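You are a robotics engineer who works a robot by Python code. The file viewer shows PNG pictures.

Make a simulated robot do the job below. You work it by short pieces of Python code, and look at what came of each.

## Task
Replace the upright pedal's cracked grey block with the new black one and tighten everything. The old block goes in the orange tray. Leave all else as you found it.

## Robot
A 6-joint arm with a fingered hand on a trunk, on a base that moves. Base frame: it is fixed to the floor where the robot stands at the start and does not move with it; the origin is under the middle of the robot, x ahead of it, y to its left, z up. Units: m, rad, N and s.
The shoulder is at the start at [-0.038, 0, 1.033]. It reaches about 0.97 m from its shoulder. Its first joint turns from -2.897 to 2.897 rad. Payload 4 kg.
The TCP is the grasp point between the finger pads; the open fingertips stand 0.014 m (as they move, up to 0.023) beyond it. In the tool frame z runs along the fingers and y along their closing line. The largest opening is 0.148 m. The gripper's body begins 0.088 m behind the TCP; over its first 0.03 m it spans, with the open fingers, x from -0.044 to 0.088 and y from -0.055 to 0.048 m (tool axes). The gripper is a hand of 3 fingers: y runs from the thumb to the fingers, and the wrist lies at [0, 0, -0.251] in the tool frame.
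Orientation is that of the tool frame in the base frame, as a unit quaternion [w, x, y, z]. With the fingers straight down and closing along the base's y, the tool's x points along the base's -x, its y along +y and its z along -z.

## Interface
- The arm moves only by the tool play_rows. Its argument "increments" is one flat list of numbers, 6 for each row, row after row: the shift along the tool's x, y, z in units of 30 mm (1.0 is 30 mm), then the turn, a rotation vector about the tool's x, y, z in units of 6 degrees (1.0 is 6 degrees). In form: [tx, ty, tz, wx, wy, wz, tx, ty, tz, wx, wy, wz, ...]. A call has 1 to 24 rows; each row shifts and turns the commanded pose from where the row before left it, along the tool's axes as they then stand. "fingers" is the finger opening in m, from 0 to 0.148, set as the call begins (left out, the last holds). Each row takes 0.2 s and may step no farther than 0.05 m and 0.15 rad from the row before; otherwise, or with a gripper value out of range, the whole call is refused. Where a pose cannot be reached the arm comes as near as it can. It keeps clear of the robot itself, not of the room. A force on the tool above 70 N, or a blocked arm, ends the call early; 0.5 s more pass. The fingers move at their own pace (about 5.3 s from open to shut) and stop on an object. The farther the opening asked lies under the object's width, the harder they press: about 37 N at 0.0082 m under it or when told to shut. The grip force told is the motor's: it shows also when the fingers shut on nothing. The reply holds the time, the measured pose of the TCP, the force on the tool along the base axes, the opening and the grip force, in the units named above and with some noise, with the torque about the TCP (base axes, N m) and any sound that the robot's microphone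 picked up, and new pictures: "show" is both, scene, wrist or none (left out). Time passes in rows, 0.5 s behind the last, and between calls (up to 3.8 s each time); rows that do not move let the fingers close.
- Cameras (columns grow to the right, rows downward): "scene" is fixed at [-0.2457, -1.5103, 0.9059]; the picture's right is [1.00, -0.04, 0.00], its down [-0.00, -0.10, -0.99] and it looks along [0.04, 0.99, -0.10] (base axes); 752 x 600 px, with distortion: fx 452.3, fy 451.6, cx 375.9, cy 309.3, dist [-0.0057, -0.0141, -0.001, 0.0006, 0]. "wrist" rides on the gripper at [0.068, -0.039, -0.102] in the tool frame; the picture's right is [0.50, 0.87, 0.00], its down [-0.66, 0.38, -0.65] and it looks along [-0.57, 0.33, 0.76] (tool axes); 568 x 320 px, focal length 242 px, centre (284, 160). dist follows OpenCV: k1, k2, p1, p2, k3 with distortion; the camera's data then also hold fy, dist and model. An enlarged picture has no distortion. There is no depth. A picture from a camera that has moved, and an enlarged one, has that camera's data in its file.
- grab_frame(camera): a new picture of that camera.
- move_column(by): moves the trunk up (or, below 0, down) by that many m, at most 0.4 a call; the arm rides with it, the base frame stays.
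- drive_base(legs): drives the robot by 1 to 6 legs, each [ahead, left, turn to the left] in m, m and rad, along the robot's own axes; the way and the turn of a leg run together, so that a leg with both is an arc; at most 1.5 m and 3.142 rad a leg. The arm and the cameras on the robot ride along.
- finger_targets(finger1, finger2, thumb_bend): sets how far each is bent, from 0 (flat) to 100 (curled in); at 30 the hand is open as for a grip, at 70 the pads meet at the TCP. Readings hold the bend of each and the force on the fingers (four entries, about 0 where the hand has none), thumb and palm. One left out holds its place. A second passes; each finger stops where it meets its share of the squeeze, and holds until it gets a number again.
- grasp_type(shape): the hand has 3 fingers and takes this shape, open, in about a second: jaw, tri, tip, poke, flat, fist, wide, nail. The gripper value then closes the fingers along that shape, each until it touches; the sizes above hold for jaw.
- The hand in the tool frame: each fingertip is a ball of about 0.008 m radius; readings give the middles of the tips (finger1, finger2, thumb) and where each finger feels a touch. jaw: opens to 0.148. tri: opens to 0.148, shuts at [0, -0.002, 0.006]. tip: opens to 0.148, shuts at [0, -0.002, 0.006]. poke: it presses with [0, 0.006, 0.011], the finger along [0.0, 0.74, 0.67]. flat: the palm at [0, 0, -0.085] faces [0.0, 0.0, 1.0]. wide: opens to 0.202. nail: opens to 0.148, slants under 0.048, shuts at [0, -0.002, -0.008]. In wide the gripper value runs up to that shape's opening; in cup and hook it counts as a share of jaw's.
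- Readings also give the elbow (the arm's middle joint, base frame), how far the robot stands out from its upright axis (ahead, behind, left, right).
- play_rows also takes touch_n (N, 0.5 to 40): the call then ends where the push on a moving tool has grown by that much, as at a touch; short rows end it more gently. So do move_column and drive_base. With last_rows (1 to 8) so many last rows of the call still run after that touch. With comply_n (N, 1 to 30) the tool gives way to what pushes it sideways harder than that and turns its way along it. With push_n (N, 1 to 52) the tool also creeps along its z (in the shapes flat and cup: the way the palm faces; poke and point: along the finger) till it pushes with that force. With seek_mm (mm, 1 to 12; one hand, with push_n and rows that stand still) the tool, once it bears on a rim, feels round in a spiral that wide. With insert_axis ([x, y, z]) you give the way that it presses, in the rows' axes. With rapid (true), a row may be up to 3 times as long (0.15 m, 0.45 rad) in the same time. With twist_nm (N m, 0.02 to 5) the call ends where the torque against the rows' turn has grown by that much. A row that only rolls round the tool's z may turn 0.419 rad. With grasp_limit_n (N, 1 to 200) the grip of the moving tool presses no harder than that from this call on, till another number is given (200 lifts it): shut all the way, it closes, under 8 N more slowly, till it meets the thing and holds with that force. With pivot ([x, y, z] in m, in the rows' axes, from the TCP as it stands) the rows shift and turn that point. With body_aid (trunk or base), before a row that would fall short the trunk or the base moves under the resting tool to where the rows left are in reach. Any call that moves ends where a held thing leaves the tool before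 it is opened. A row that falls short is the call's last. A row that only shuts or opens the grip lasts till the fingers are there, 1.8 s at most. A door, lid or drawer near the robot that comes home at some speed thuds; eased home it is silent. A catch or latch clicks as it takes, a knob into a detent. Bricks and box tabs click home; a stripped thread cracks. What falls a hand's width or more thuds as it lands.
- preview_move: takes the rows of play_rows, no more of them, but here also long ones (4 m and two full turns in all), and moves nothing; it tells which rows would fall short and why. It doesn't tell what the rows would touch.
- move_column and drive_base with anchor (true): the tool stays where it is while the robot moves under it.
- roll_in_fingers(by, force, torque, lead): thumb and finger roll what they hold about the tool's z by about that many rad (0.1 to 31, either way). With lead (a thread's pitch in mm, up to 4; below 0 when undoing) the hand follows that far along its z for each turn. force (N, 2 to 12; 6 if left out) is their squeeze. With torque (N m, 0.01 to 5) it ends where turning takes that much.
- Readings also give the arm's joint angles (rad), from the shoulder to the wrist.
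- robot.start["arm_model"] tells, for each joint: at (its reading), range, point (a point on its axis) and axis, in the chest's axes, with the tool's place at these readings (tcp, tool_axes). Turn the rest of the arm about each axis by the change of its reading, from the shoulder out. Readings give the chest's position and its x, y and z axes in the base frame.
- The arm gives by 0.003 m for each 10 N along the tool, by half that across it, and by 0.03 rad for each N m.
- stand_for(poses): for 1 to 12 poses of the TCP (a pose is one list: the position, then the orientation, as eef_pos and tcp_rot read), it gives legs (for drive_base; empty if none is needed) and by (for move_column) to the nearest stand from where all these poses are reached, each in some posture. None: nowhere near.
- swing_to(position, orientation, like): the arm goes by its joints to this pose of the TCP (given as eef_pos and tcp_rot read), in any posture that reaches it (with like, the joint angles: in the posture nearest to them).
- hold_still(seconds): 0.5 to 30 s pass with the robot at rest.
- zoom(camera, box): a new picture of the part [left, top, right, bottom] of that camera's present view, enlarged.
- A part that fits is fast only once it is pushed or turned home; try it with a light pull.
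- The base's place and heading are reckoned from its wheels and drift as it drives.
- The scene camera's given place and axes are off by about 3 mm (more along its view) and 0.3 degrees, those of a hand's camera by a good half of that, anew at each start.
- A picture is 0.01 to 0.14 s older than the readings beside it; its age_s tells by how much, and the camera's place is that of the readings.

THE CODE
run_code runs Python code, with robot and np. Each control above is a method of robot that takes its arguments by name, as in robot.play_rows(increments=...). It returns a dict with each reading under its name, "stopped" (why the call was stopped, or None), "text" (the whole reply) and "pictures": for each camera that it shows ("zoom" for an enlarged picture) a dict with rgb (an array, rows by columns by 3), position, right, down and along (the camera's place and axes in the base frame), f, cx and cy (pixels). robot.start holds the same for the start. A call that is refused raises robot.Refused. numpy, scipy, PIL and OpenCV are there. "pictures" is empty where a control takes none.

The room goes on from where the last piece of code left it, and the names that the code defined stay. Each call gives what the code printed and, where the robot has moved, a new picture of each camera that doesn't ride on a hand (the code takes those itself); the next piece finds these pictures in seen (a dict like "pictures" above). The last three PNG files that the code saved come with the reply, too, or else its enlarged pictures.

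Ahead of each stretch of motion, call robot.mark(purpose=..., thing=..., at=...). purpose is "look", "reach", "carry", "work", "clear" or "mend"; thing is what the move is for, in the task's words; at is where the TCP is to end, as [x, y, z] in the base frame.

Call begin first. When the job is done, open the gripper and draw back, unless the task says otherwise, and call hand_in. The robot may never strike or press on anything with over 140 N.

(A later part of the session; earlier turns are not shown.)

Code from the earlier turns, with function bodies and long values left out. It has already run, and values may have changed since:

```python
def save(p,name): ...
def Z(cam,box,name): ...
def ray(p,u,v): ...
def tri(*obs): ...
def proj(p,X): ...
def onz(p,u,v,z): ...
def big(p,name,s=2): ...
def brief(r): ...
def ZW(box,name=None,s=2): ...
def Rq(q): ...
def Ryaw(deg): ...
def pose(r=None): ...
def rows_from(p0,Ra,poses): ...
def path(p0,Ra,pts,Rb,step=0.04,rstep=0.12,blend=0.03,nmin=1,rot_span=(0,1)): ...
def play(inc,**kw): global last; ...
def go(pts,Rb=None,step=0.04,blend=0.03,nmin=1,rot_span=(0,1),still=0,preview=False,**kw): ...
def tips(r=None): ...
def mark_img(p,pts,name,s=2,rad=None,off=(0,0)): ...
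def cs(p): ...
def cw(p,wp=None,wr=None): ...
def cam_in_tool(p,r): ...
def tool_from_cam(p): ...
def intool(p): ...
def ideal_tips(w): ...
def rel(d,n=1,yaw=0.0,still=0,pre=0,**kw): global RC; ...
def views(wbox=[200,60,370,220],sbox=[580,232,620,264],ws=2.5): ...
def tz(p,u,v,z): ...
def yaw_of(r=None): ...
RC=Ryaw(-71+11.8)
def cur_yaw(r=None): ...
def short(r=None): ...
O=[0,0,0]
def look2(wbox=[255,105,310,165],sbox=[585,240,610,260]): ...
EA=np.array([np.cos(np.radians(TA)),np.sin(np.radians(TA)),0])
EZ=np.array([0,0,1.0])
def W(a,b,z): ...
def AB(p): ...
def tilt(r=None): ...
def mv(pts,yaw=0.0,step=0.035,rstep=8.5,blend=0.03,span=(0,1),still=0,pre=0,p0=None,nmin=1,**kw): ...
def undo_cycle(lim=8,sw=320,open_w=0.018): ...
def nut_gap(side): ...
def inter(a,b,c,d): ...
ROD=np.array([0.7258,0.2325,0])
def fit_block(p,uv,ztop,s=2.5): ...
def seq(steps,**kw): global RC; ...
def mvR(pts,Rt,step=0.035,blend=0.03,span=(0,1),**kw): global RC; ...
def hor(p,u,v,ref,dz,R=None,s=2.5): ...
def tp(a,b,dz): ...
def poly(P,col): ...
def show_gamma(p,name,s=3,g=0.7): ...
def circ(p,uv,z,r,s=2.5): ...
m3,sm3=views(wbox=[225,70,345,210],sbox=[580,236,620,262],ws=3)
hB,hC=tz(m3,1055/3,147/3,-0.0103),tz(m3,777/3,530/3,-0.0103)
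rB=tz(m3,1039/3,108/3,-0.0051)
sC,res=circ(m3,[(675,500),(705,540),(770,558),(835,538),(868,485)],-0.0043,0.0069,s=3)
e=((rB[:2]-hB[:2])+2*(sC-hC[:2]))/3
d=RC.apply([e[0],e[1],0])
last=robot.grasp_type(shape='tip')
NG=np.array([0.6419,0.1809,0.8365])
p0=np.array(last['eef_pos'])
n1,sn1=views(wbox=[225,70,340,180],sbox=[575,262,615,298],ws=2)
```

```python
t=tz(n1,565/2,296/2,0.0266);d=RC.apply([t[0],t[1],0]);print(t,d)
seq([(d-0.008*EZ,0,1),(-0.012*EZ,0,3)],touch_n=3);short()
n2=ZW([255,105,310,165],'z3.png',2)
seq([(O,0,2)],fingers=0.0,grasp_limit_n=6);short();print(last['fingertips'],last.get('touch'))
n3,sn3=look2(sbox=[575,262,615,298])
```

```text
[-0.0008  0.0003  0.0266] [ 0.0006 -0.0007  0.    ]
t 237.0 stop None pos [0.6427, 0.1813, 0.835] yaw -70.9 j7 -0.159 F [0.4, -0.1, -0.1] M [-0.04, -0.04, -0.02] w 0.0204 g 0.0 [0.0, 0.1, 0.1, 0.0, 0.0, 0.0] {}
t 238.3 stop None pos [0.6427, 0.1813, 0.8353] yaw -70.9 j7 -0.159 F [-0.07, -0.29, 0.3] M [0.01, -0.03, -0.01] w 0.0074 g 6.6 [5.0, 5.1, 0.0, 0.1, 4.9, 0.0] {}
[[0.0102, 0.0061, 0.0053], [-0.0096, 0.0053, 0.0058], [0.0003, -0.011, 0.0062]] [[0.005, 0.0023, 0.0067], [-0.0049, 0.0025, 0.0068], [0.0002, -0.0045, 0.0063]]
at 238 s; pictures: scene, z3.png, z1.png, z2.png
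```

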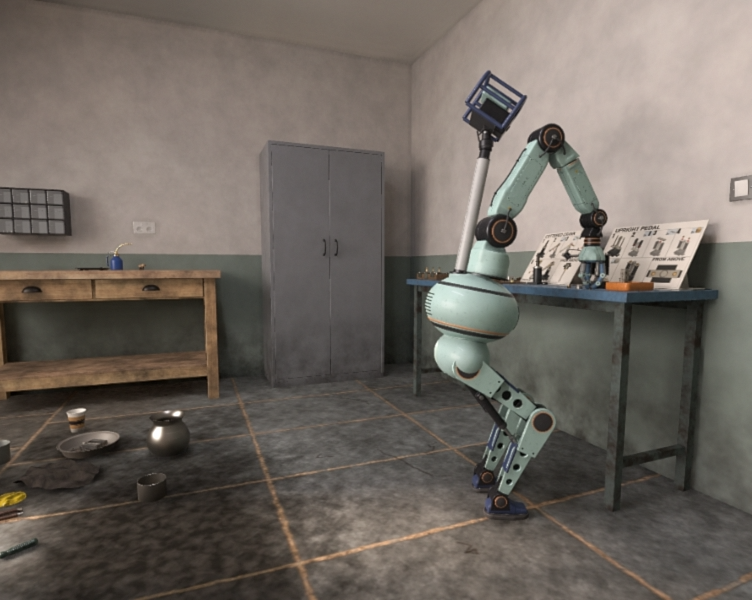

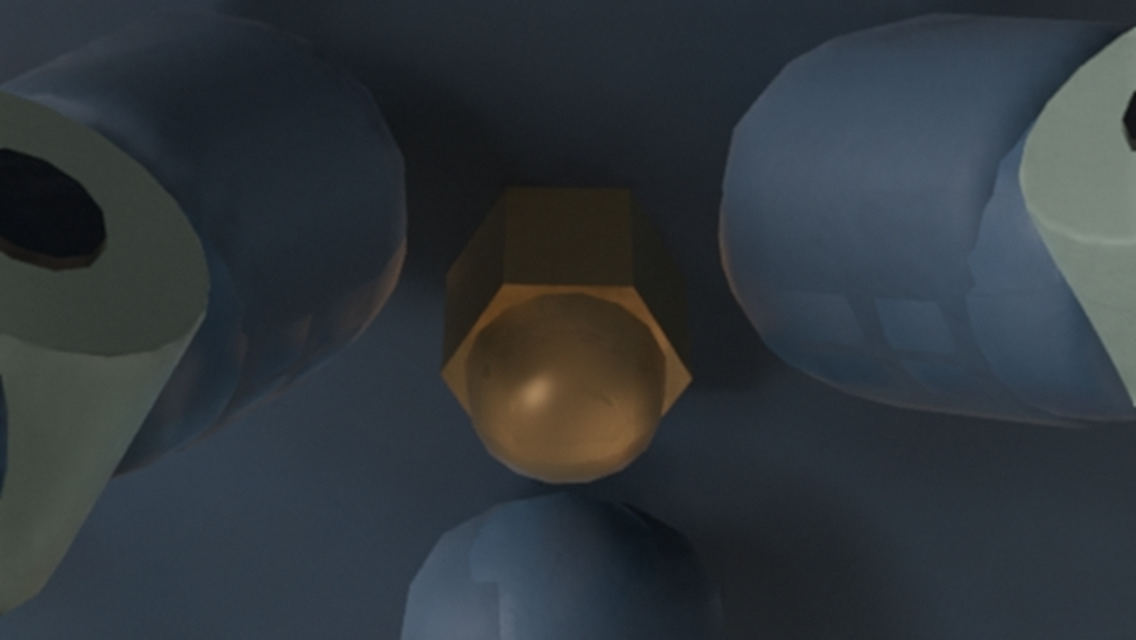

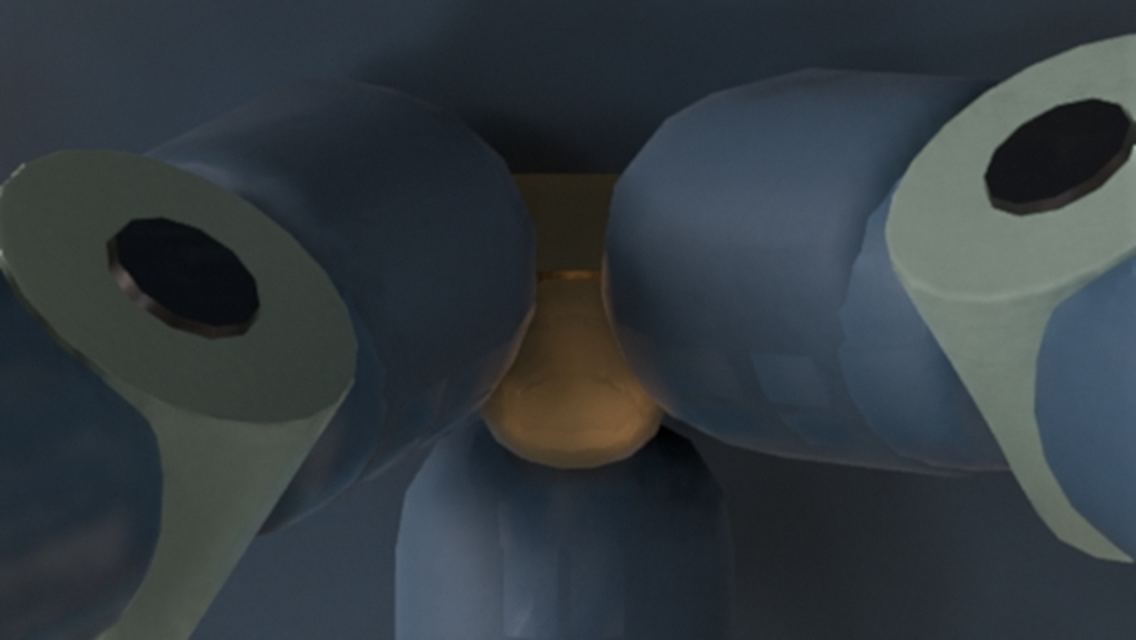

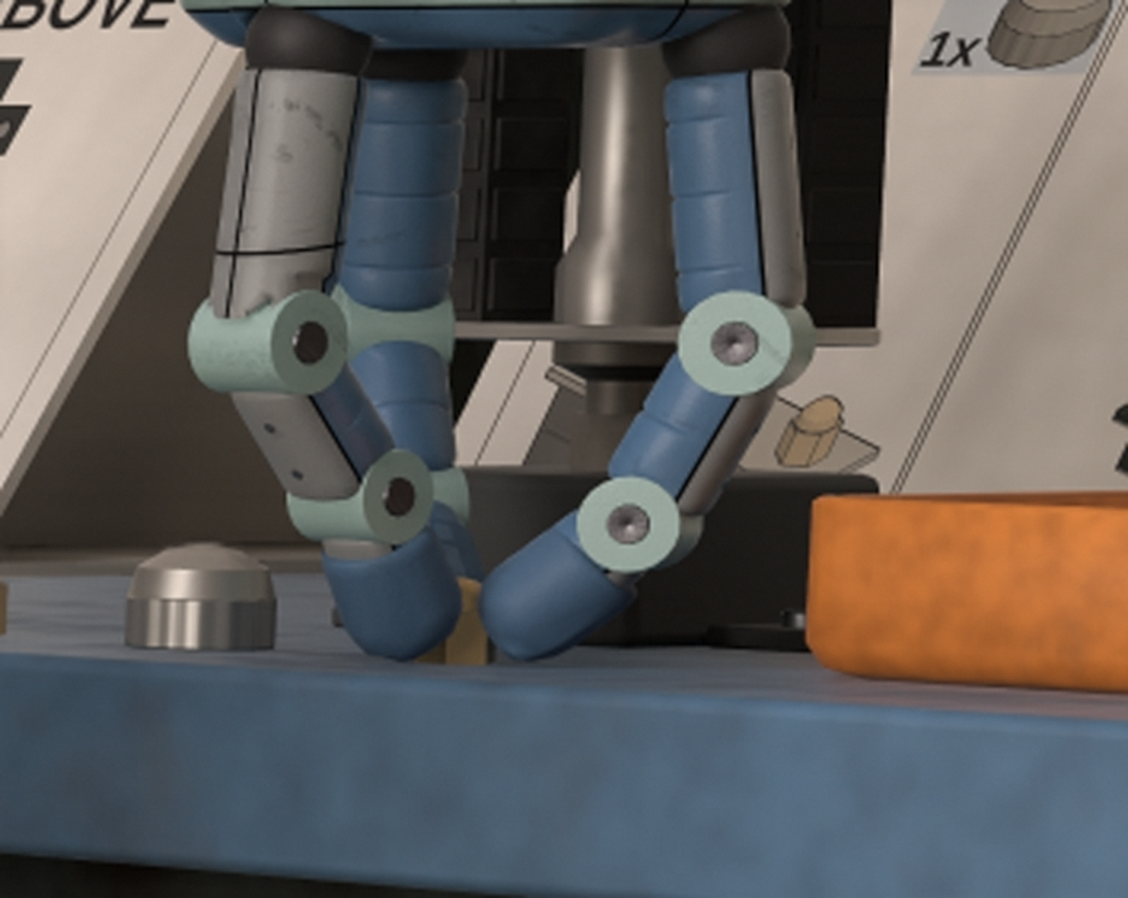

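```python
robot.mark(purpose='carry',thing="nut for the new block's rod",at=list(ROD+0.974*EZ))
p0=np.array(last['eef_pos'])
mv([p0+0.165*EZ,ROD+1.008*EZ,ROD+0.9875*EZ],yaw=156.8,span=(0.08,0.97));short();print(tilt())
k,s=look2(sbox=[590,240,615,260])
```

```text
t 243.0 stop None pos [0.7255, 0.2314, 0.9885] yaw 85.8 j7 -2.813 F [-0.2, 0.1, 0.0] M [0.0, -0.04, 0.02] w 0.0068 g 6.0 [4.2, 5.3, 0.1, 0.1, 5.1, 0.0] {}
[ 0.0057 -0.0002]
at 243 s; pictures: scene, z1.png, z2.png
```

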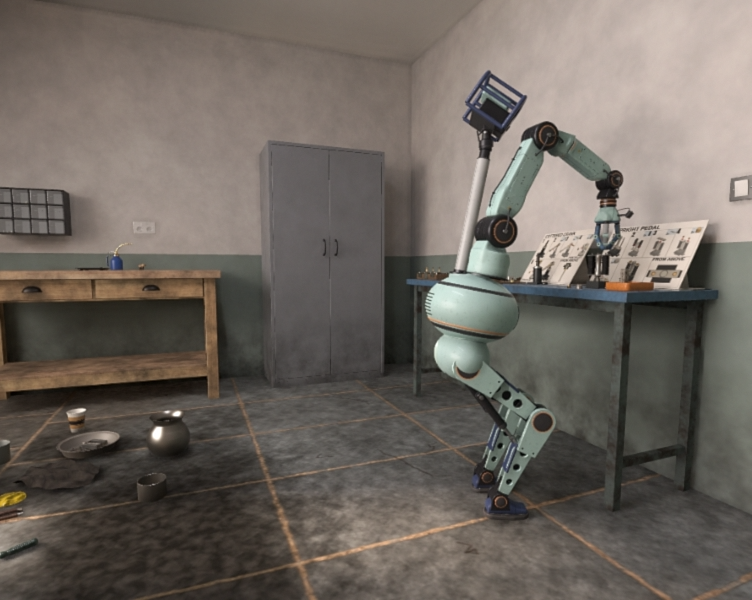

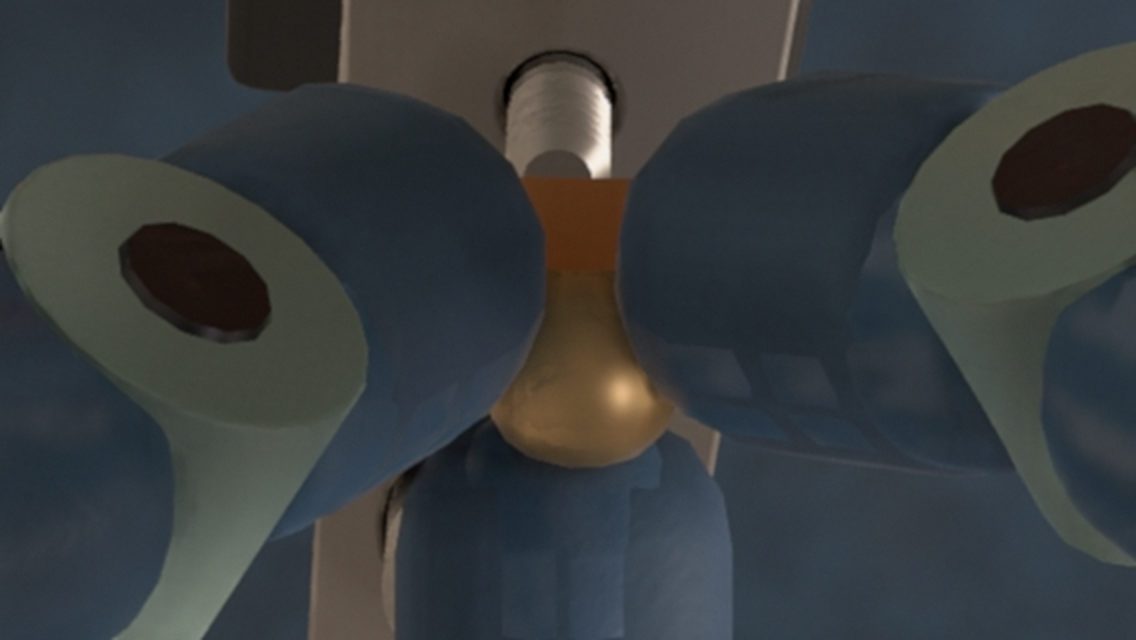

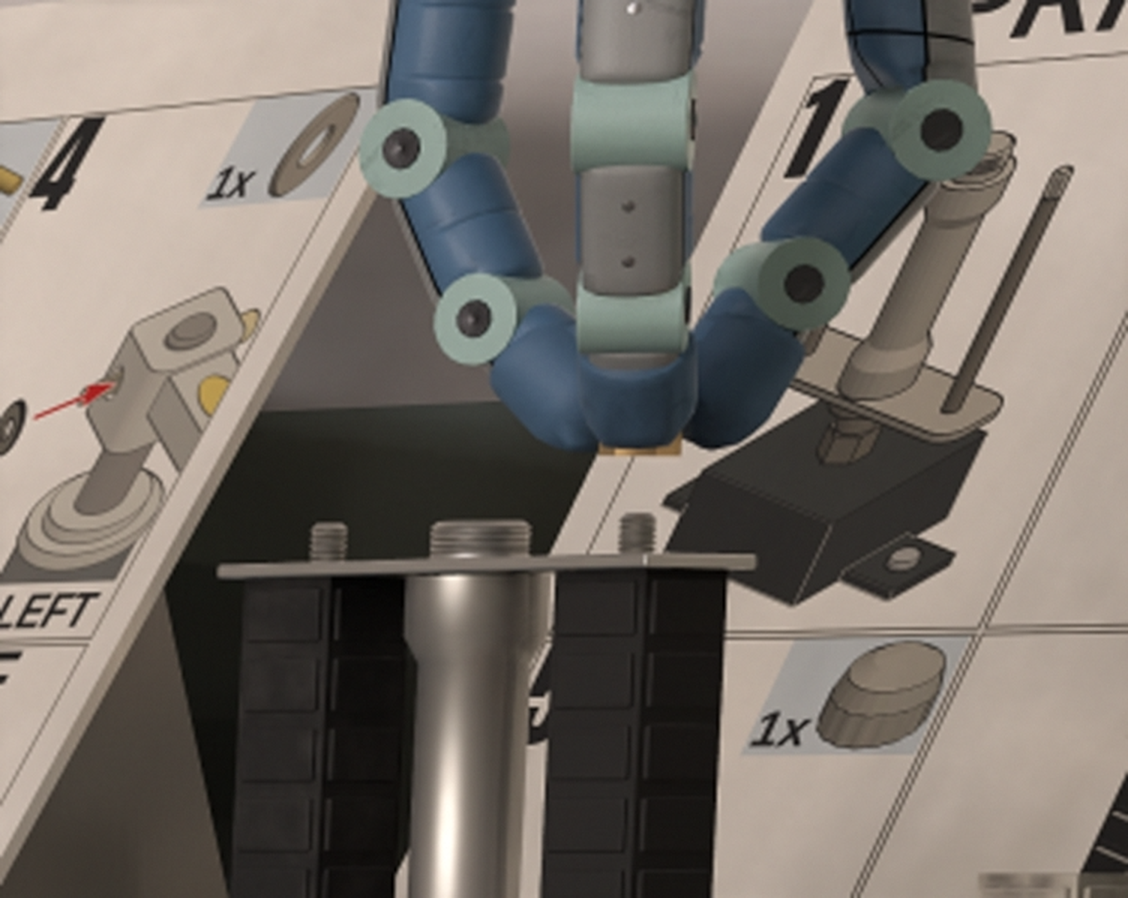

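```python
FW=np.array([-0.866,0.5,0])
def nut_off(k,un,ve,zb,ur,vr,gap):
    nb=tz(k,un/2,ve/2,zb)+0.0055*FW;rt=tz(k,ur/2,vr/2,zb+gap);e=rt-nb;e[2]=0
    d=RC.apply(e);print('nut',nb,'rod',rt,'shift',d,'scene-right mm',1e3*d@np.array([0.875,-0.485,0]));return d
d=nut_off(k,583,178,0.0155,558,181,0.0102)
SR=np.array([0.875,-0.485,0]);d=d-0.6*(d@SR)*SR;print(d)
assert np.linalg.norm(d)<0.003
seq([(d-0.004*EZ,0,1),(-0.0045*EZ,0,2)],touch_n=1.5);short()
k,s=look2(sbox=[590,240,615,260])
```

```text
nut [0.0005 0.0009 0.0155] rod [-0.0011  0.0002  0.0257] shift [0.0008 0.0016 0.    ] scene-right mm -0.033869715009547406
[0.0009 0.0016 0.    ]
t 244.0 stop None pos [0.7267, 0.2335, 0.9803] yaw 85.9 j7 -2.81 F [-0.3, -0.4, 0.0] M [-0.02, 0.02, 0.02] w 0.0068 g 6.0 [4.2, 5.2, 0.0, 0.0, 5.1, 0.1] {}
at 244 s; pictures: scene, z1.png, z2.png
```

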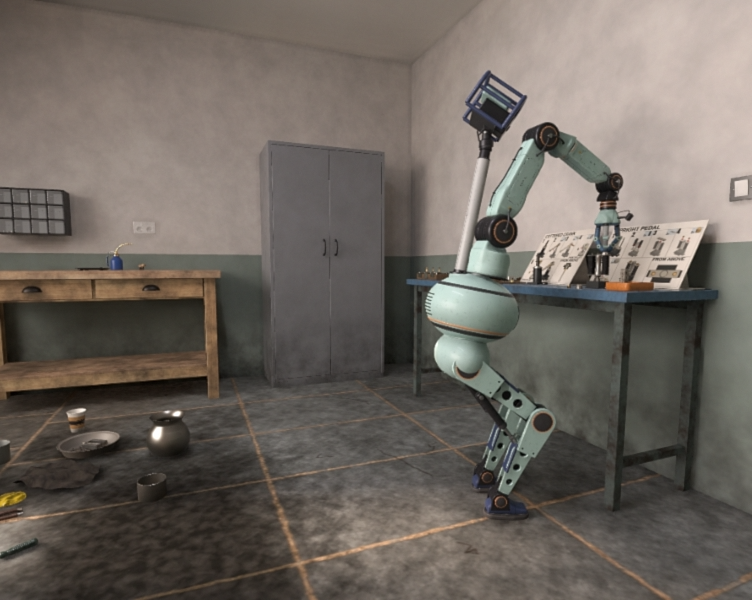

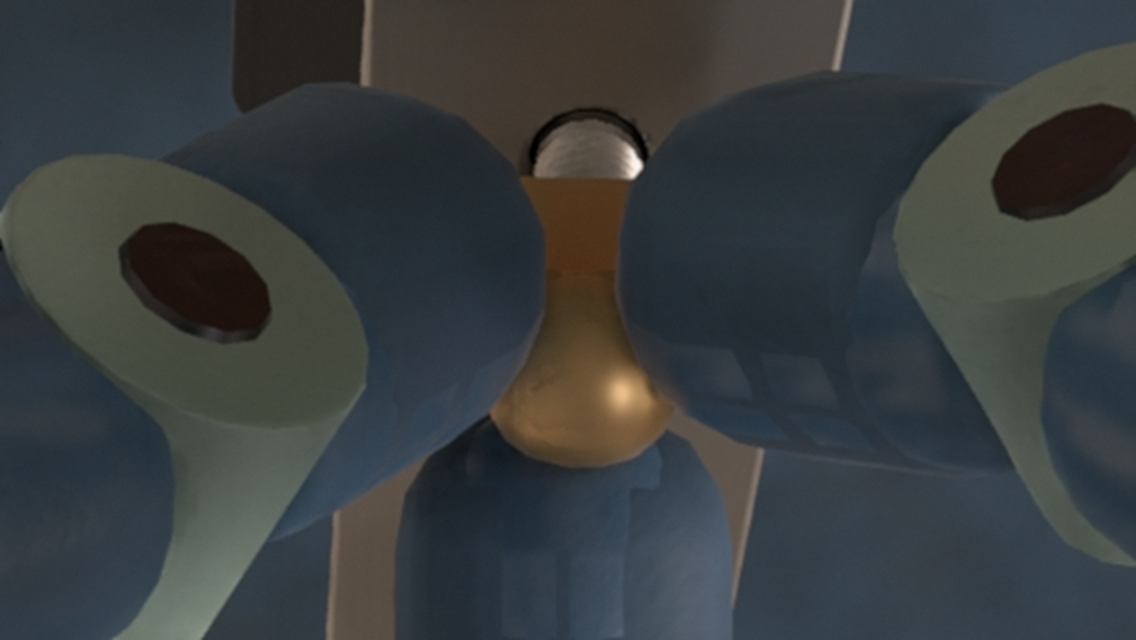

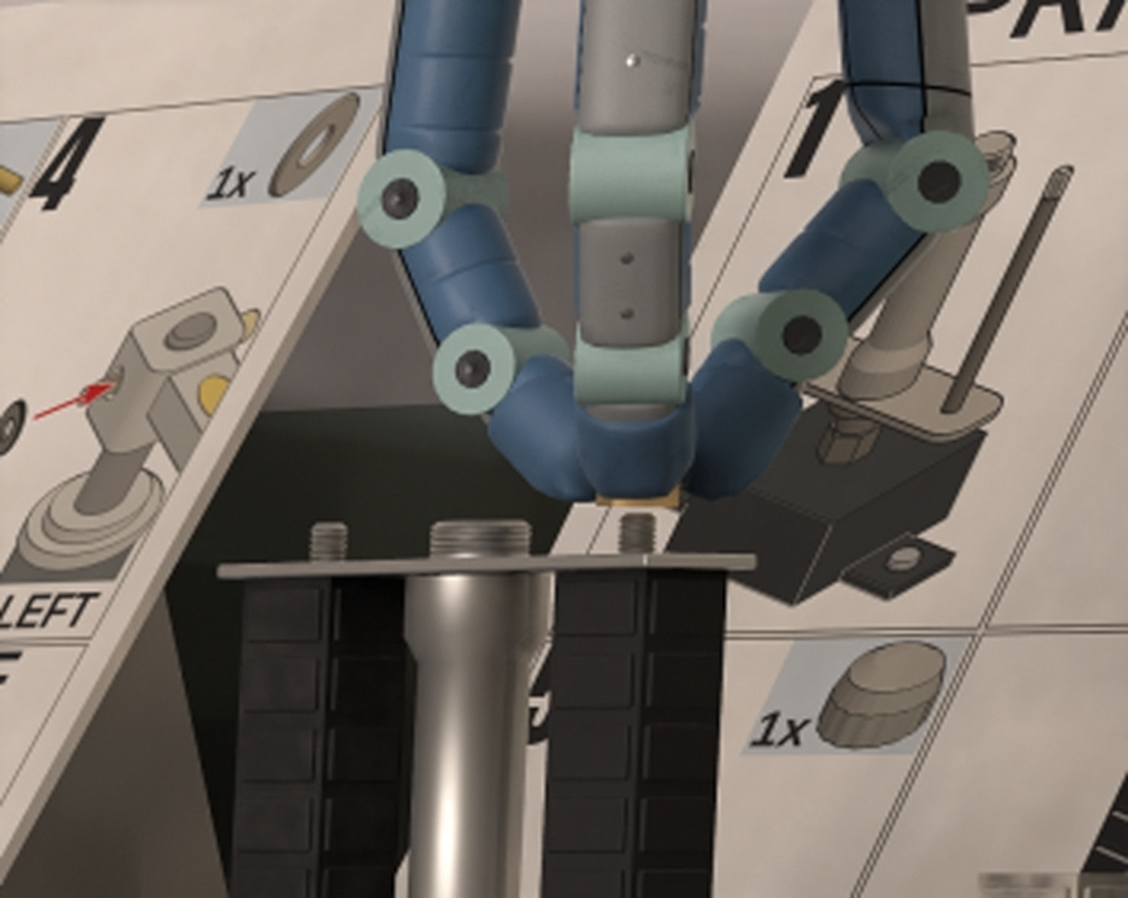

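```python
seq([(-0.0002*EA-0.002*EZ,0,1),(-0.005*EZ,0,4)],touch_n=1.5);short();print(nut_gap('G'))
k,s=look2(sbox=[590,240,615,260])
```

```text
t 245.2 stop stopped in row 4: the force on the tool changed by as much as was asked; the commanded pose now lies on the row's line, as far along as the tool got pos [0.7268, 0.2319, 0.9747] yaw 85.9 j7 -2.81 F [1.8, -0.2, -0.5] M [0.01, -0.01, 0.0] w 0.0068 g 5.9 [4.0, 3.8, 0.0, 0.1, 5.1, 0.0] {}
3.7380000000000004
at 245 s; pictures: scene, z1.png, z2.png
```

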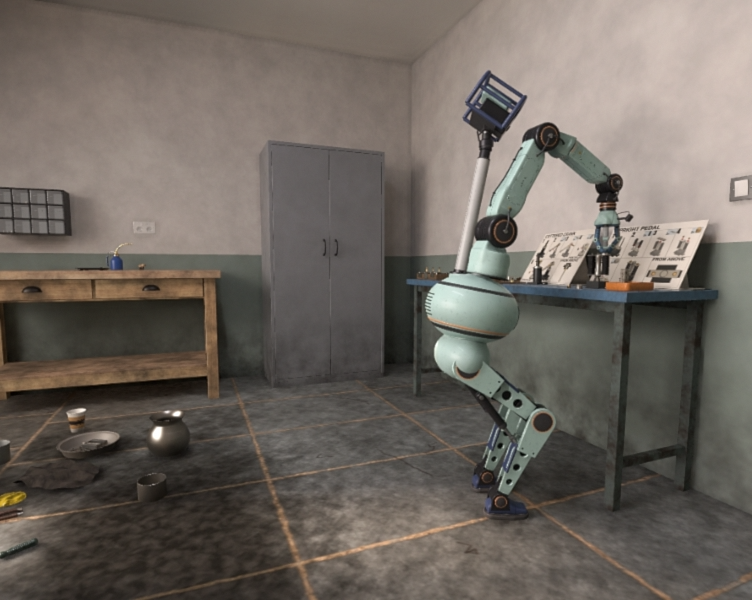

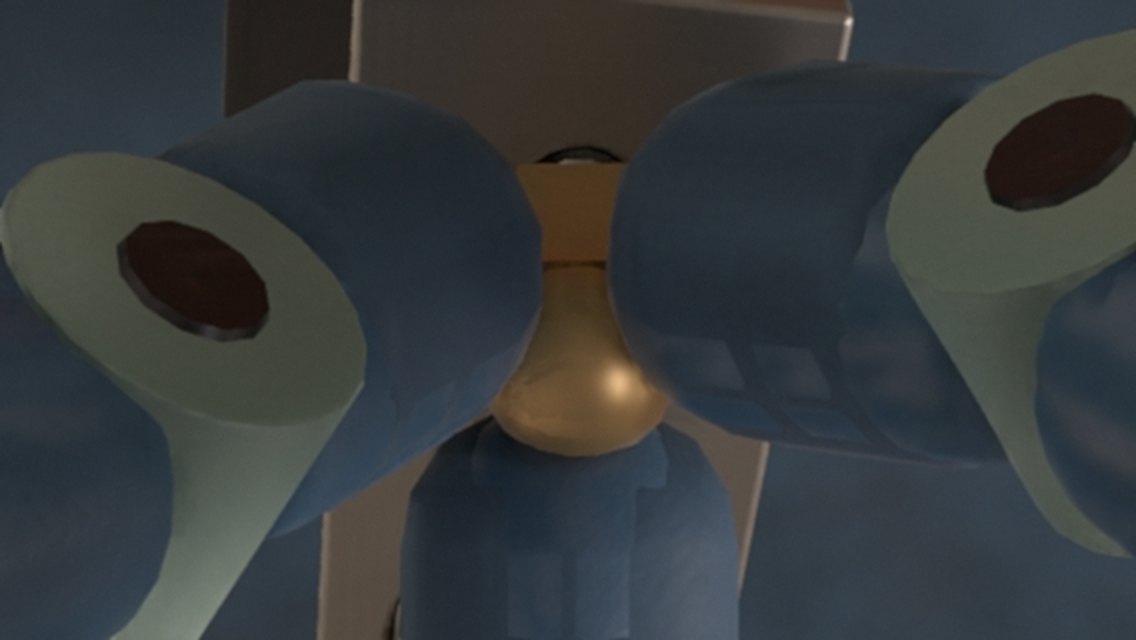

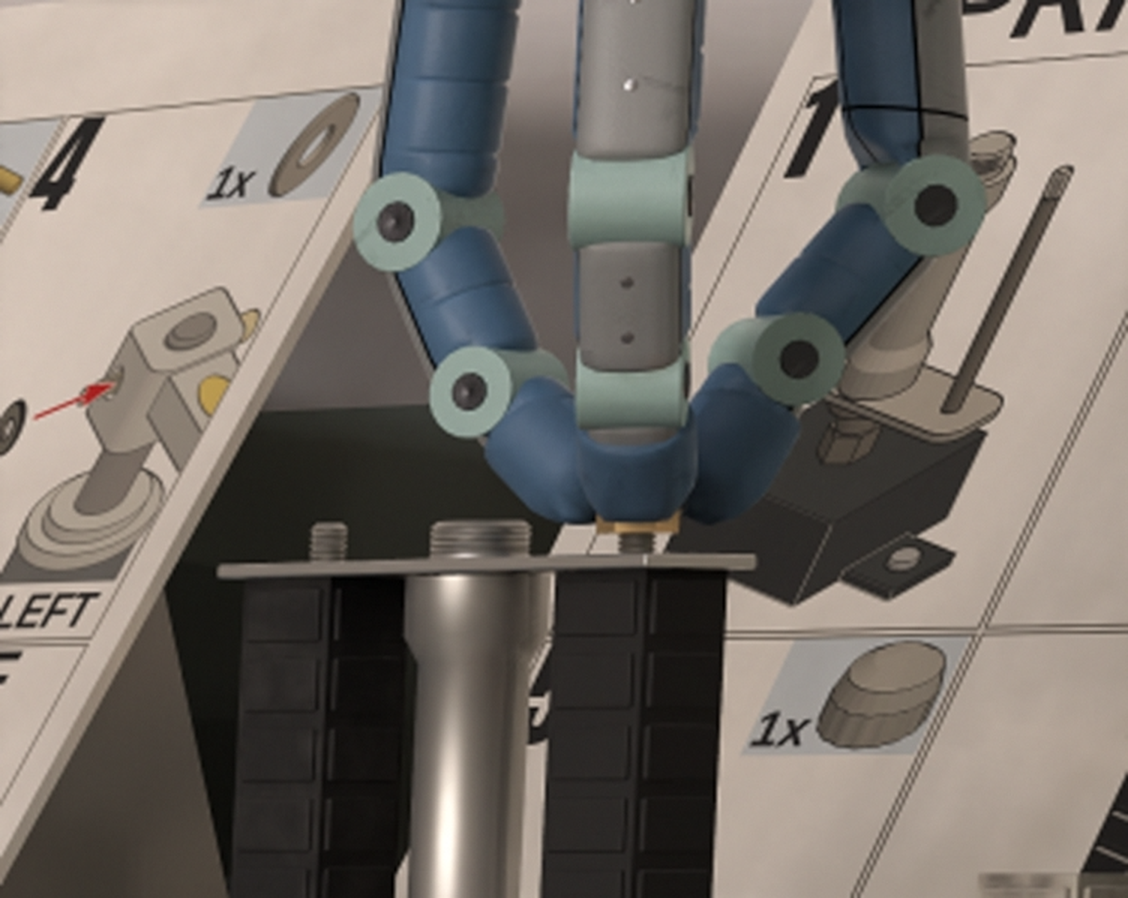

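```python
robot.mark(purpose='work',thing="nut for the new block's rod",at=list(ROD+0.971*EZ))
seq([(-0.0008*EZ+np.array([0.0003,-0.0002,0]),0,1),(-0.0007*EZ,-300,13),(O,0,2)],twist_nm=0.12);short();print(nut_gap('G'))
k,s=look2(sbox=[590,240,615,260])
```

```text
t 248.8 stop None pos [0.7255, 0.2336, 0.975] yaw -214.1 j7 2.428 F [-0.61, 0.44, 2.06] M [-0.01, 0.02, 0.02] w 0.0064 g 5.7 [5.1, 5.4, 0.0, 0.0, 5.8, 0.0] {}
2.403
at 249 s; pictures: scene, z1.png, z2.png
```

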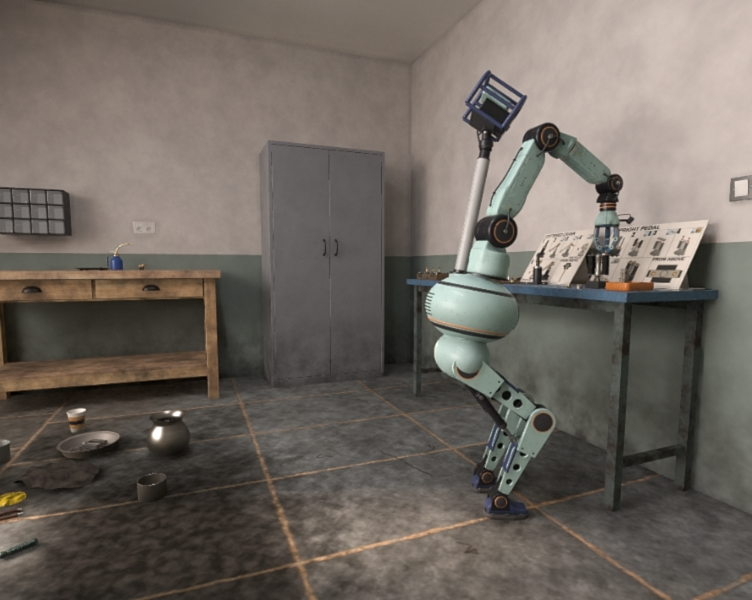

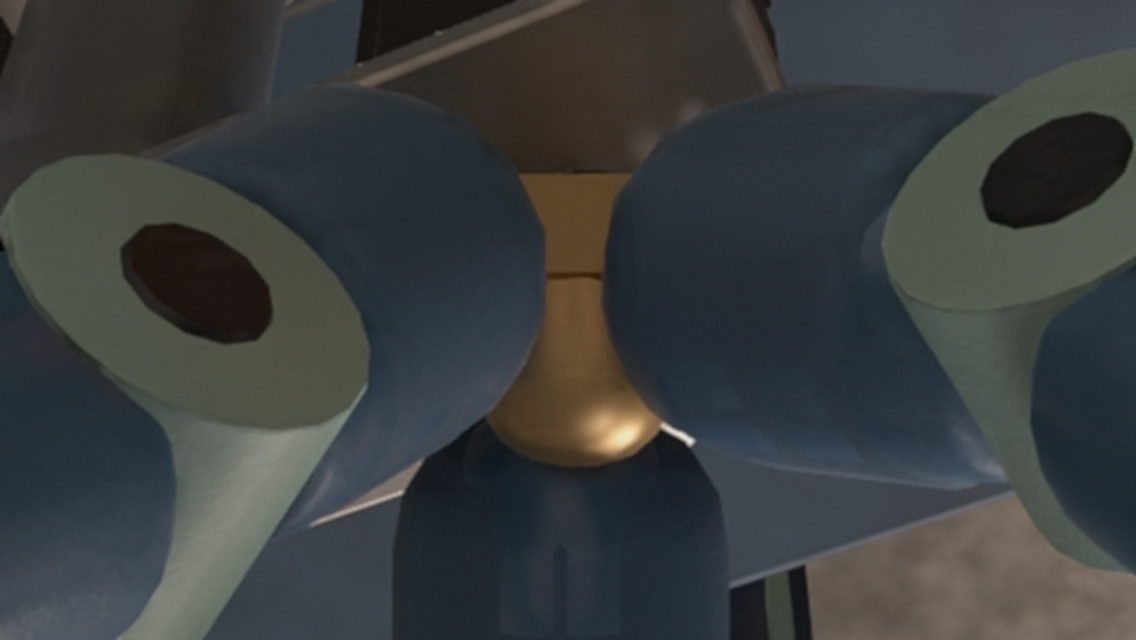

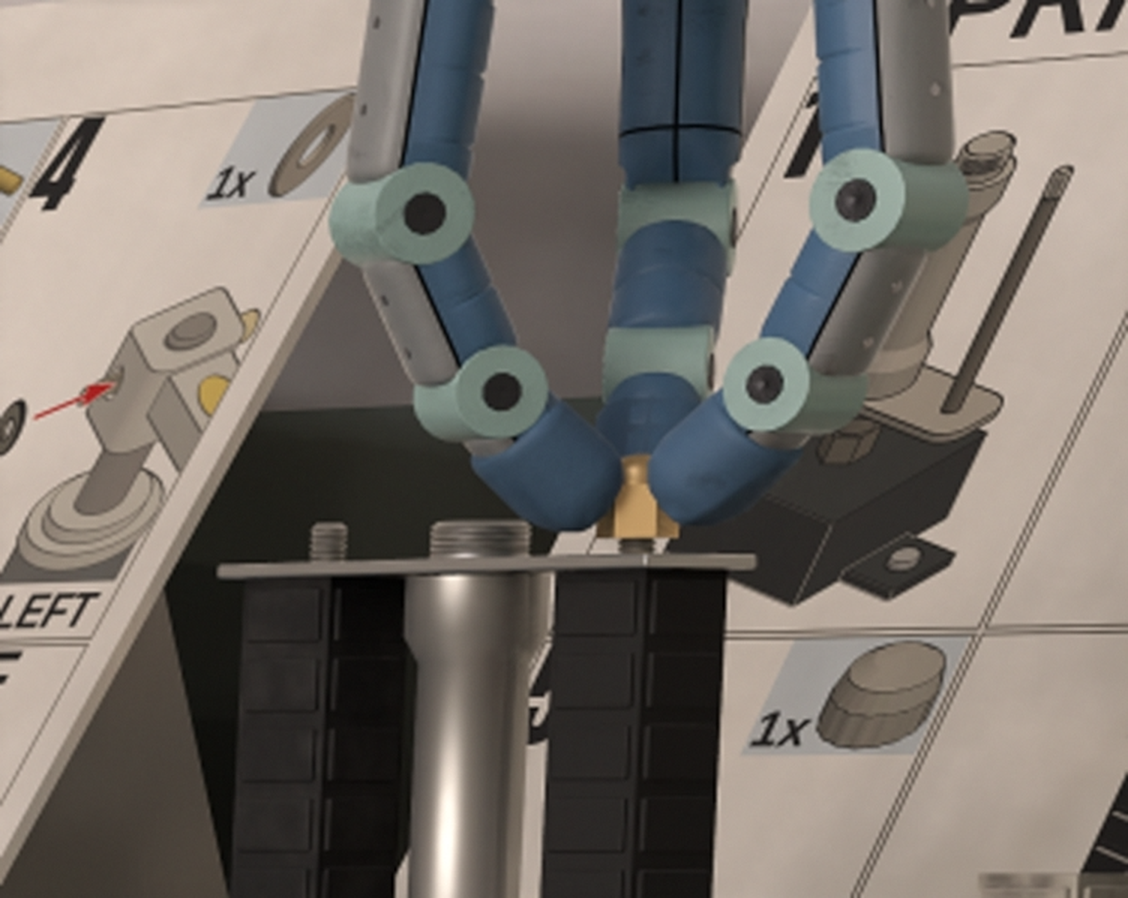

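```python
def back(dz=0.0,sw=300,lift=0.002,w=0.018,d=O):
    return seq([(O,0,1),(lift*EZ+np.array(d),0,1),(O,sw,int(np.ceil(sw/23.5))),((dz-lift)*EZ,0,1)],fingers=w)
for i in range(3):
    back(dz=0.0002 if i==0 else 0);short();print('gap',nut_gap('G'))
    if last['stopped']: break
    seq([(O,0,3),(-0.00067*EZ,-300,13)],fingers=0.0,grasp_limit_n=8,twist_nm=0.1);short();print('gap',nut_gap('G'))
    if last['stopped']: break
k,s=look2(sbox=[590,240,615,260])
```

```text
t 253.1 stop None pos [0.7268, 0.2316, 0.9734] yaw 85.9 j7 -2.812 F [0.0, -0.2, 0.6] M [0.01, -0.04, -0.01] w 0.0188 g 0.1 [0.1, 0.0, 0.0, 0.0, 0.0, 0.0] {}
gap 2.67
t 257.4 stop None pos [0.7268, 0.2319, 0.974] yaw -214.4 j7 2.428 F [-0.2, -0.8, 2.4] M [0.0, 0.03, -0.01] w 0.0087 g 8.3 [8.1, 6.9, 0.0, 0.1, 6.4, 0.0] {}
gap 1.8690000000000002
t 261.7 stop None pos [0.727, 0.2328, 0.9723] yaw 85.8 j7 -2.813 F [0.1, 0.6, 0.2] M [0.01, 0.03, 0.02] w 0.017 g 0.1 [0.0, 0.0, 0.1, 0.0, 0.0, 0.1] {}
gap None
t 265.9 stop None pos [0.7267, 0.2318, 0.9718] yaw -214.2 j7 2.426 F [-2.2, 2.0, -0.3] M [0.03, -0.03, 0.03] w 0.007 g 8.4 [6.6, 8.8, 0.0, 0.1, 6.9, 0.1] {}
gap 0.801
t 270.0 stop None pos [0.7261, 0.2316, 0.9708] yaw 86.0 j7 -2.813 F [0.6, -0.3, -0.3] M [-0.01, 0.03, 0.01] w 0.0175 g 0.2 [0.1, 0.1, 0.1, 0.0, 0.1, 0.0] {}
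gap None
t 274.4 stop None pos [0.7265, 0.234, 0.9714] yaw -214.1 j7 2.428 F [0.7, -0.3, 0.0] M [0.01, -0.02, 0.0] w 0.0059 g 6.6 [7.2, 6.0, 0.0, 0.0, 7.4, 0.0] {}
gap 0.267
at 274 s; pictures: scene, z1.png, z2.png
```

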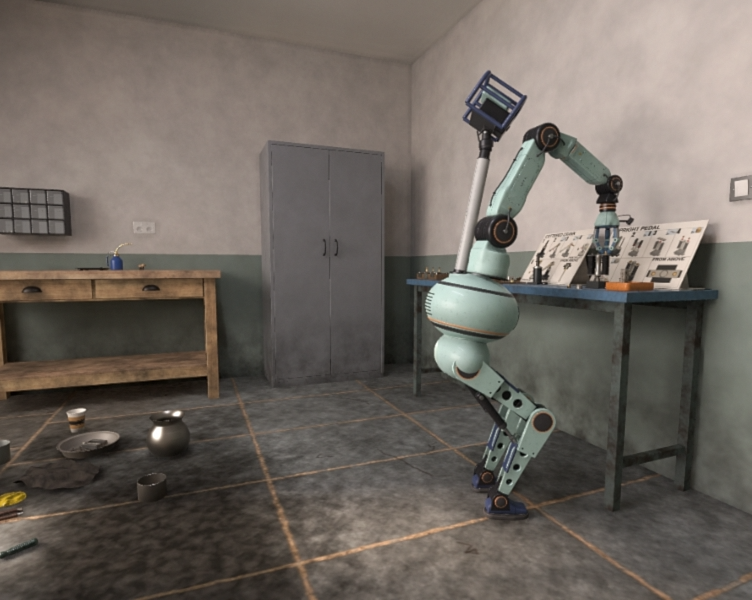

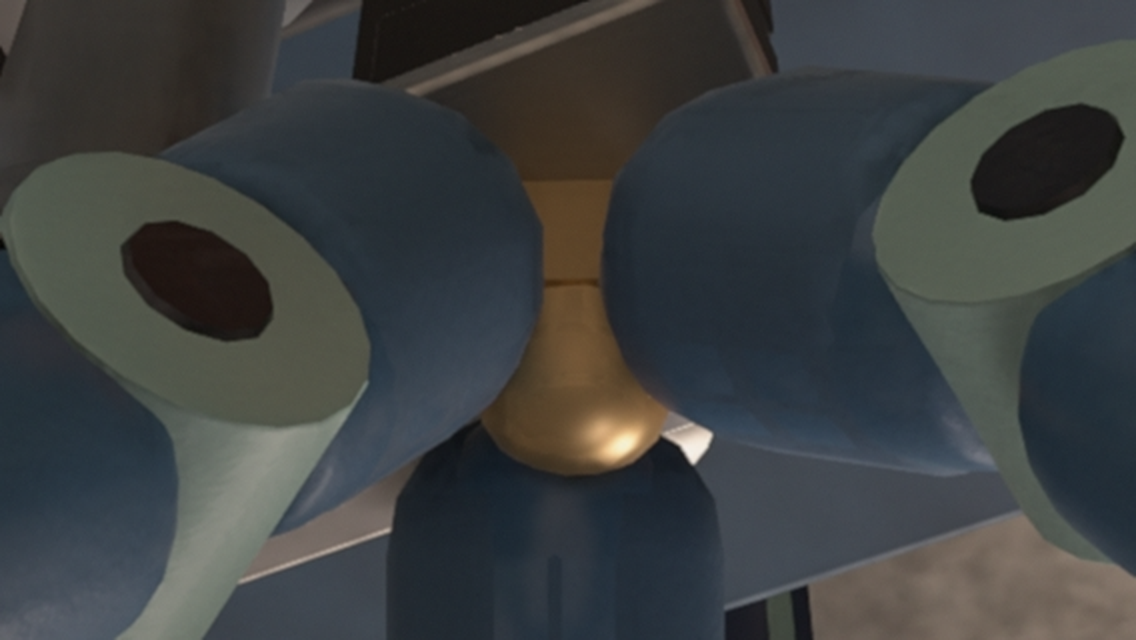

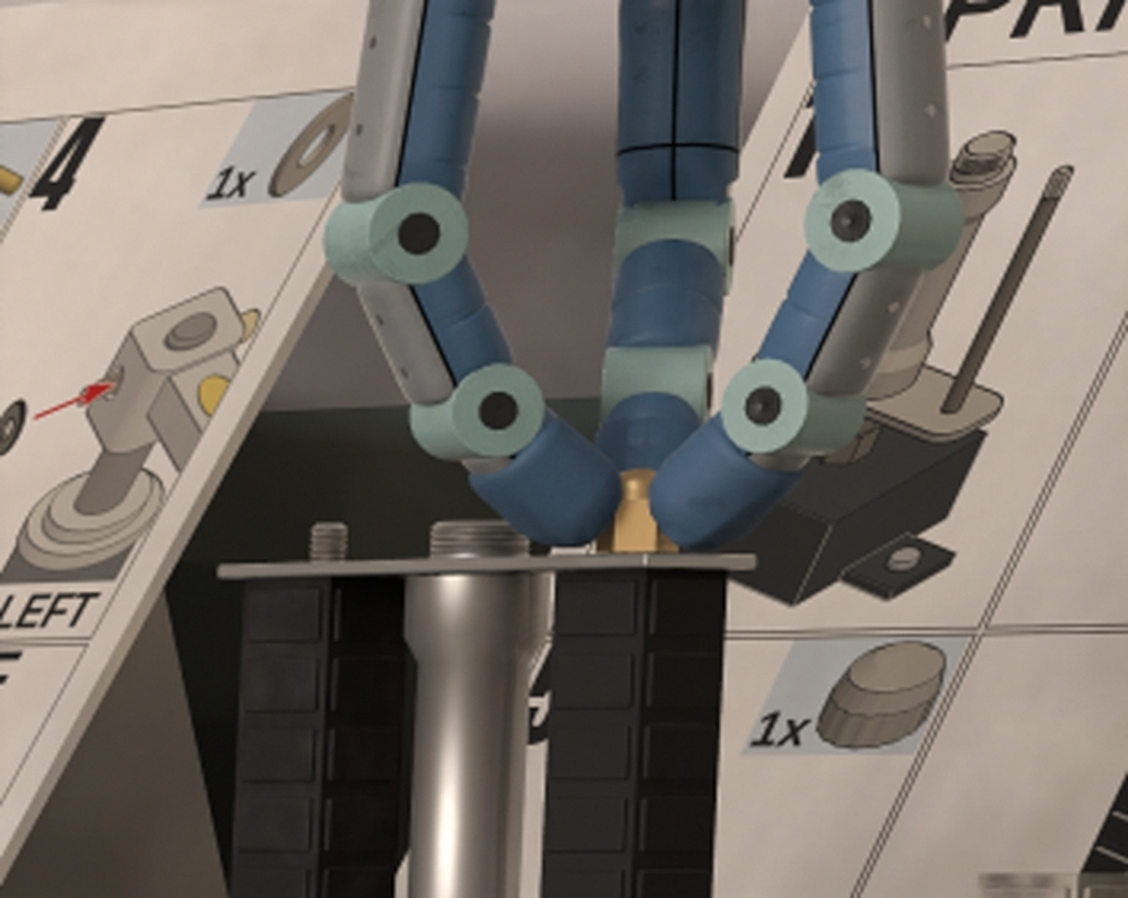

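```python
back();short()
seq([(O,0,3),(-0.0003*EZ,-320,20)],fingers=0.0,grasp_limit_n=16,twist_nm=0.12);print(last['text']);short()
k,s=look2(sbox=[590,240,615,260])
```

```text
t 278.7 stop None pos [0.7257, 0.2318, 0.969] yaw 86.0 j7 -2.808 F [0.0, -0.6, 0.6] M [-0.01, -0.01, 0.02] w 0.02 g 0.1 [0.0, 0.0, 0.0, 0.0, 0.0, 0.0] {}
time_s: 284.6
eef_pos: [0.7274, 0.2325, 0.9719]
tcp_rot: [0.001, 0.89, -0.455, 0.002]
contact_force: [1.6, -1.4, 4.7]
moment: [0.0, -0.02, 0.04]
grip_width: 0.0083
grip_force: 15.8
shape: tip
bend: [70.0, 69.0, 68.0]
finger forces: [14.9, 14.0, 0.1, 0.1, 13.0, 0.0]
fingertips: [[0.0086, 0.0011, 0.0034], [-0.007, 0.008, 0.0052], [-0.0002, -0.0088, 0.0038]]
touch: [[0.0052, 0.0022, 0.0069], [-0.0045, 0.0051, 0.0076], [0.0001, -0.0046, 0.0058]]
joint angles: [-0.243, 0.185, 0.0, 1.751, -0.058, 1.025, 2.779]
elbow: [0.4191, 0.1535, 1.3702]
joints allow a turn about the tool's z of: [0.175, -5.76]
trunk travel left (down, up): [-0.184, 0.133]
robot x, y, heading: [0.2905, 0.1296, -0.004]
stands out: [0.536, 0.312, 0.349, 0.26]
chest position: [0.2228, 0.1309, 1.0388]
chest axes: [[0.9828, -0.0058, -0.1844], [0.0059, 1.0, 0.0001], [0.1844, -0.0012, 0.9829]]
t 284.6 stop None pos [0.7274, 0.2325, 0.9719] yaw -234.2 j7 2.779 F [1.6, -1.4, 4.7] M [0.0, -0.02, 0.04] w 0.0083 g 15.8 [14.9, 14.0, 0.1, 0.1, 13.0, 0.0] {}
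at 285 s; pictures: scene, z1.png, z2.png
```

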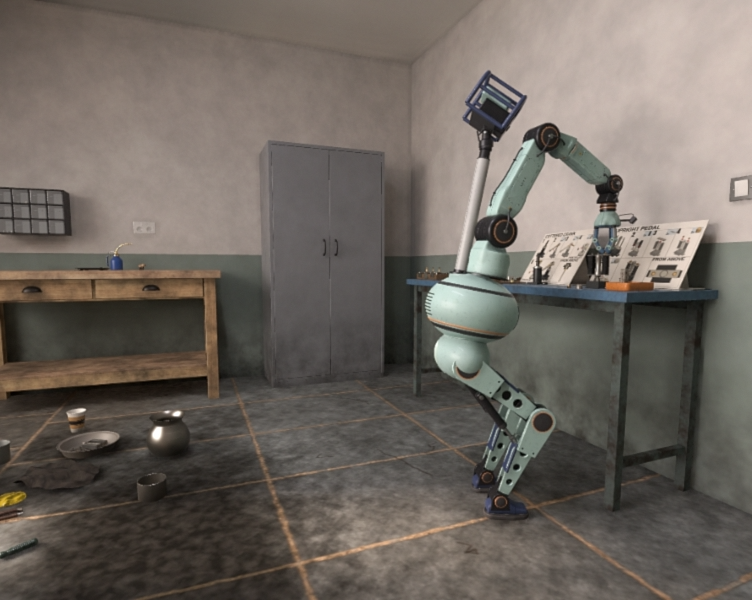

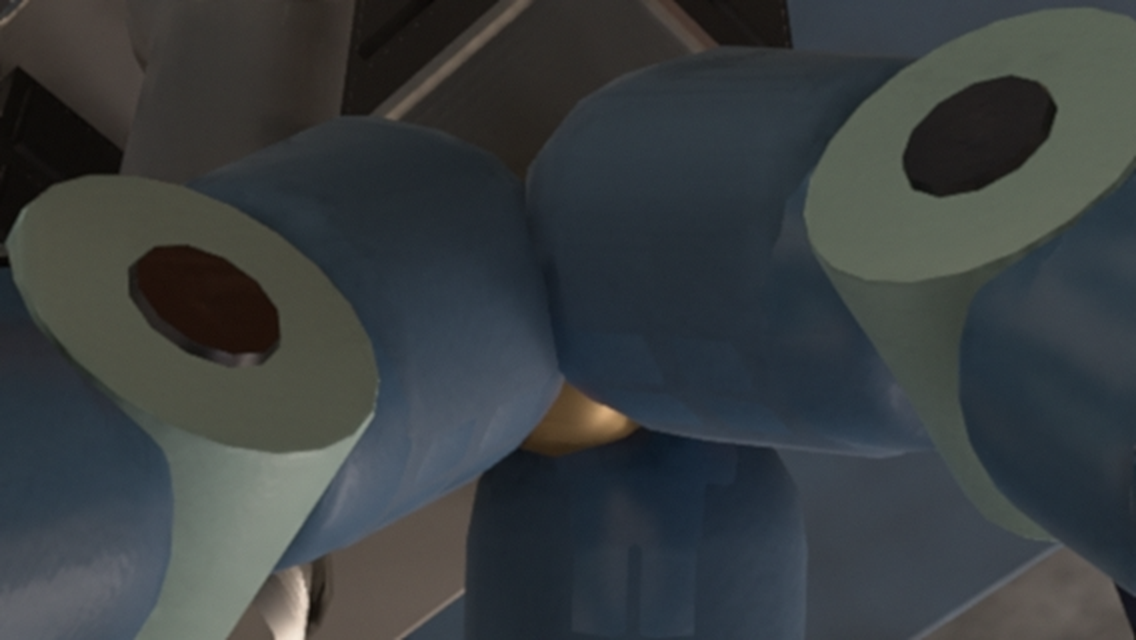

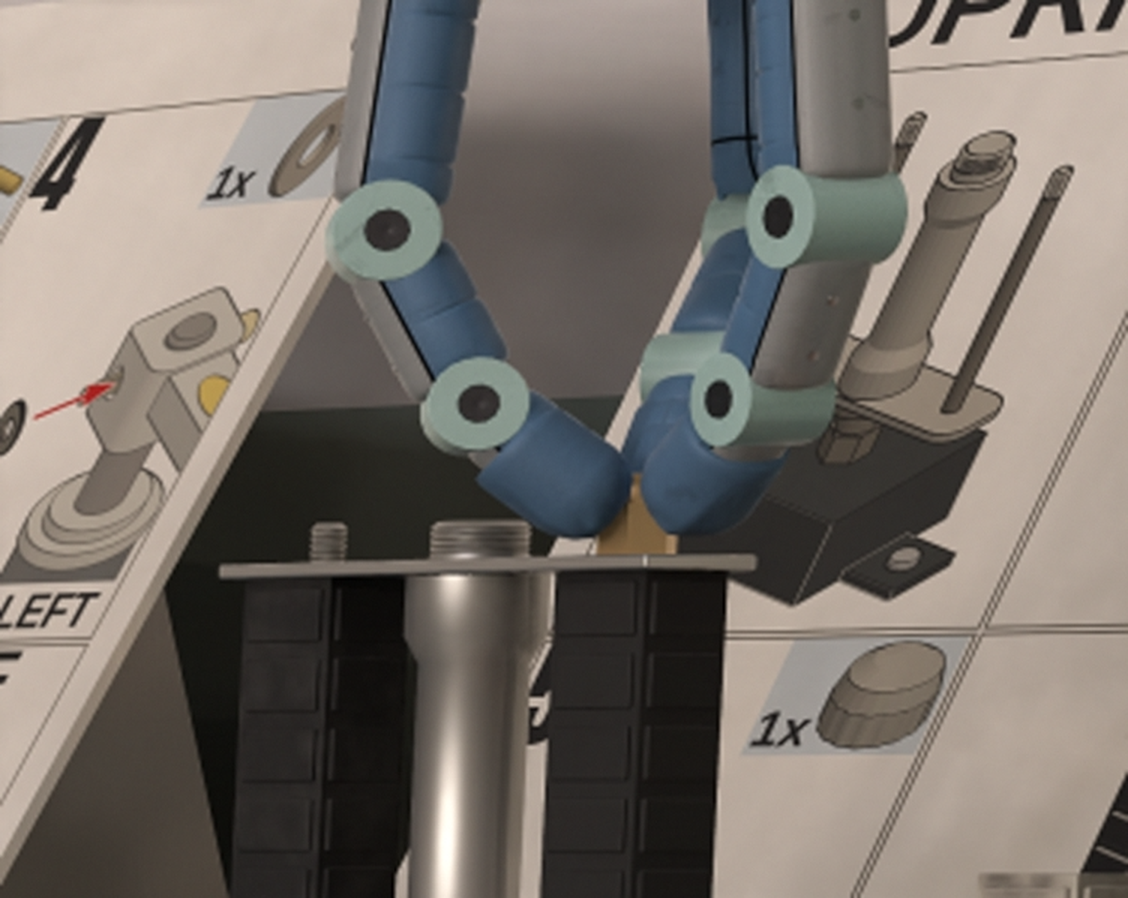

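```python
back(sw=100,lift=0.0015);short()
ka,s=look2(sbox=[590,240,615,260]);ya=cur_yaw()
```

```text
t 287.7 stop None pos [0.7276, 0.2323, 0.9694] yaw -133.7 j7 1.023 F [0.5, 0.0, 0.8] M [0.02, 0.02, -0.02] w 0.0187 g 0.0 [0.0, 0.1, 0.0, 0.0, 0.0, 0.0] {}
at 288 s; pictures: scene, z1.png, z2.png
```

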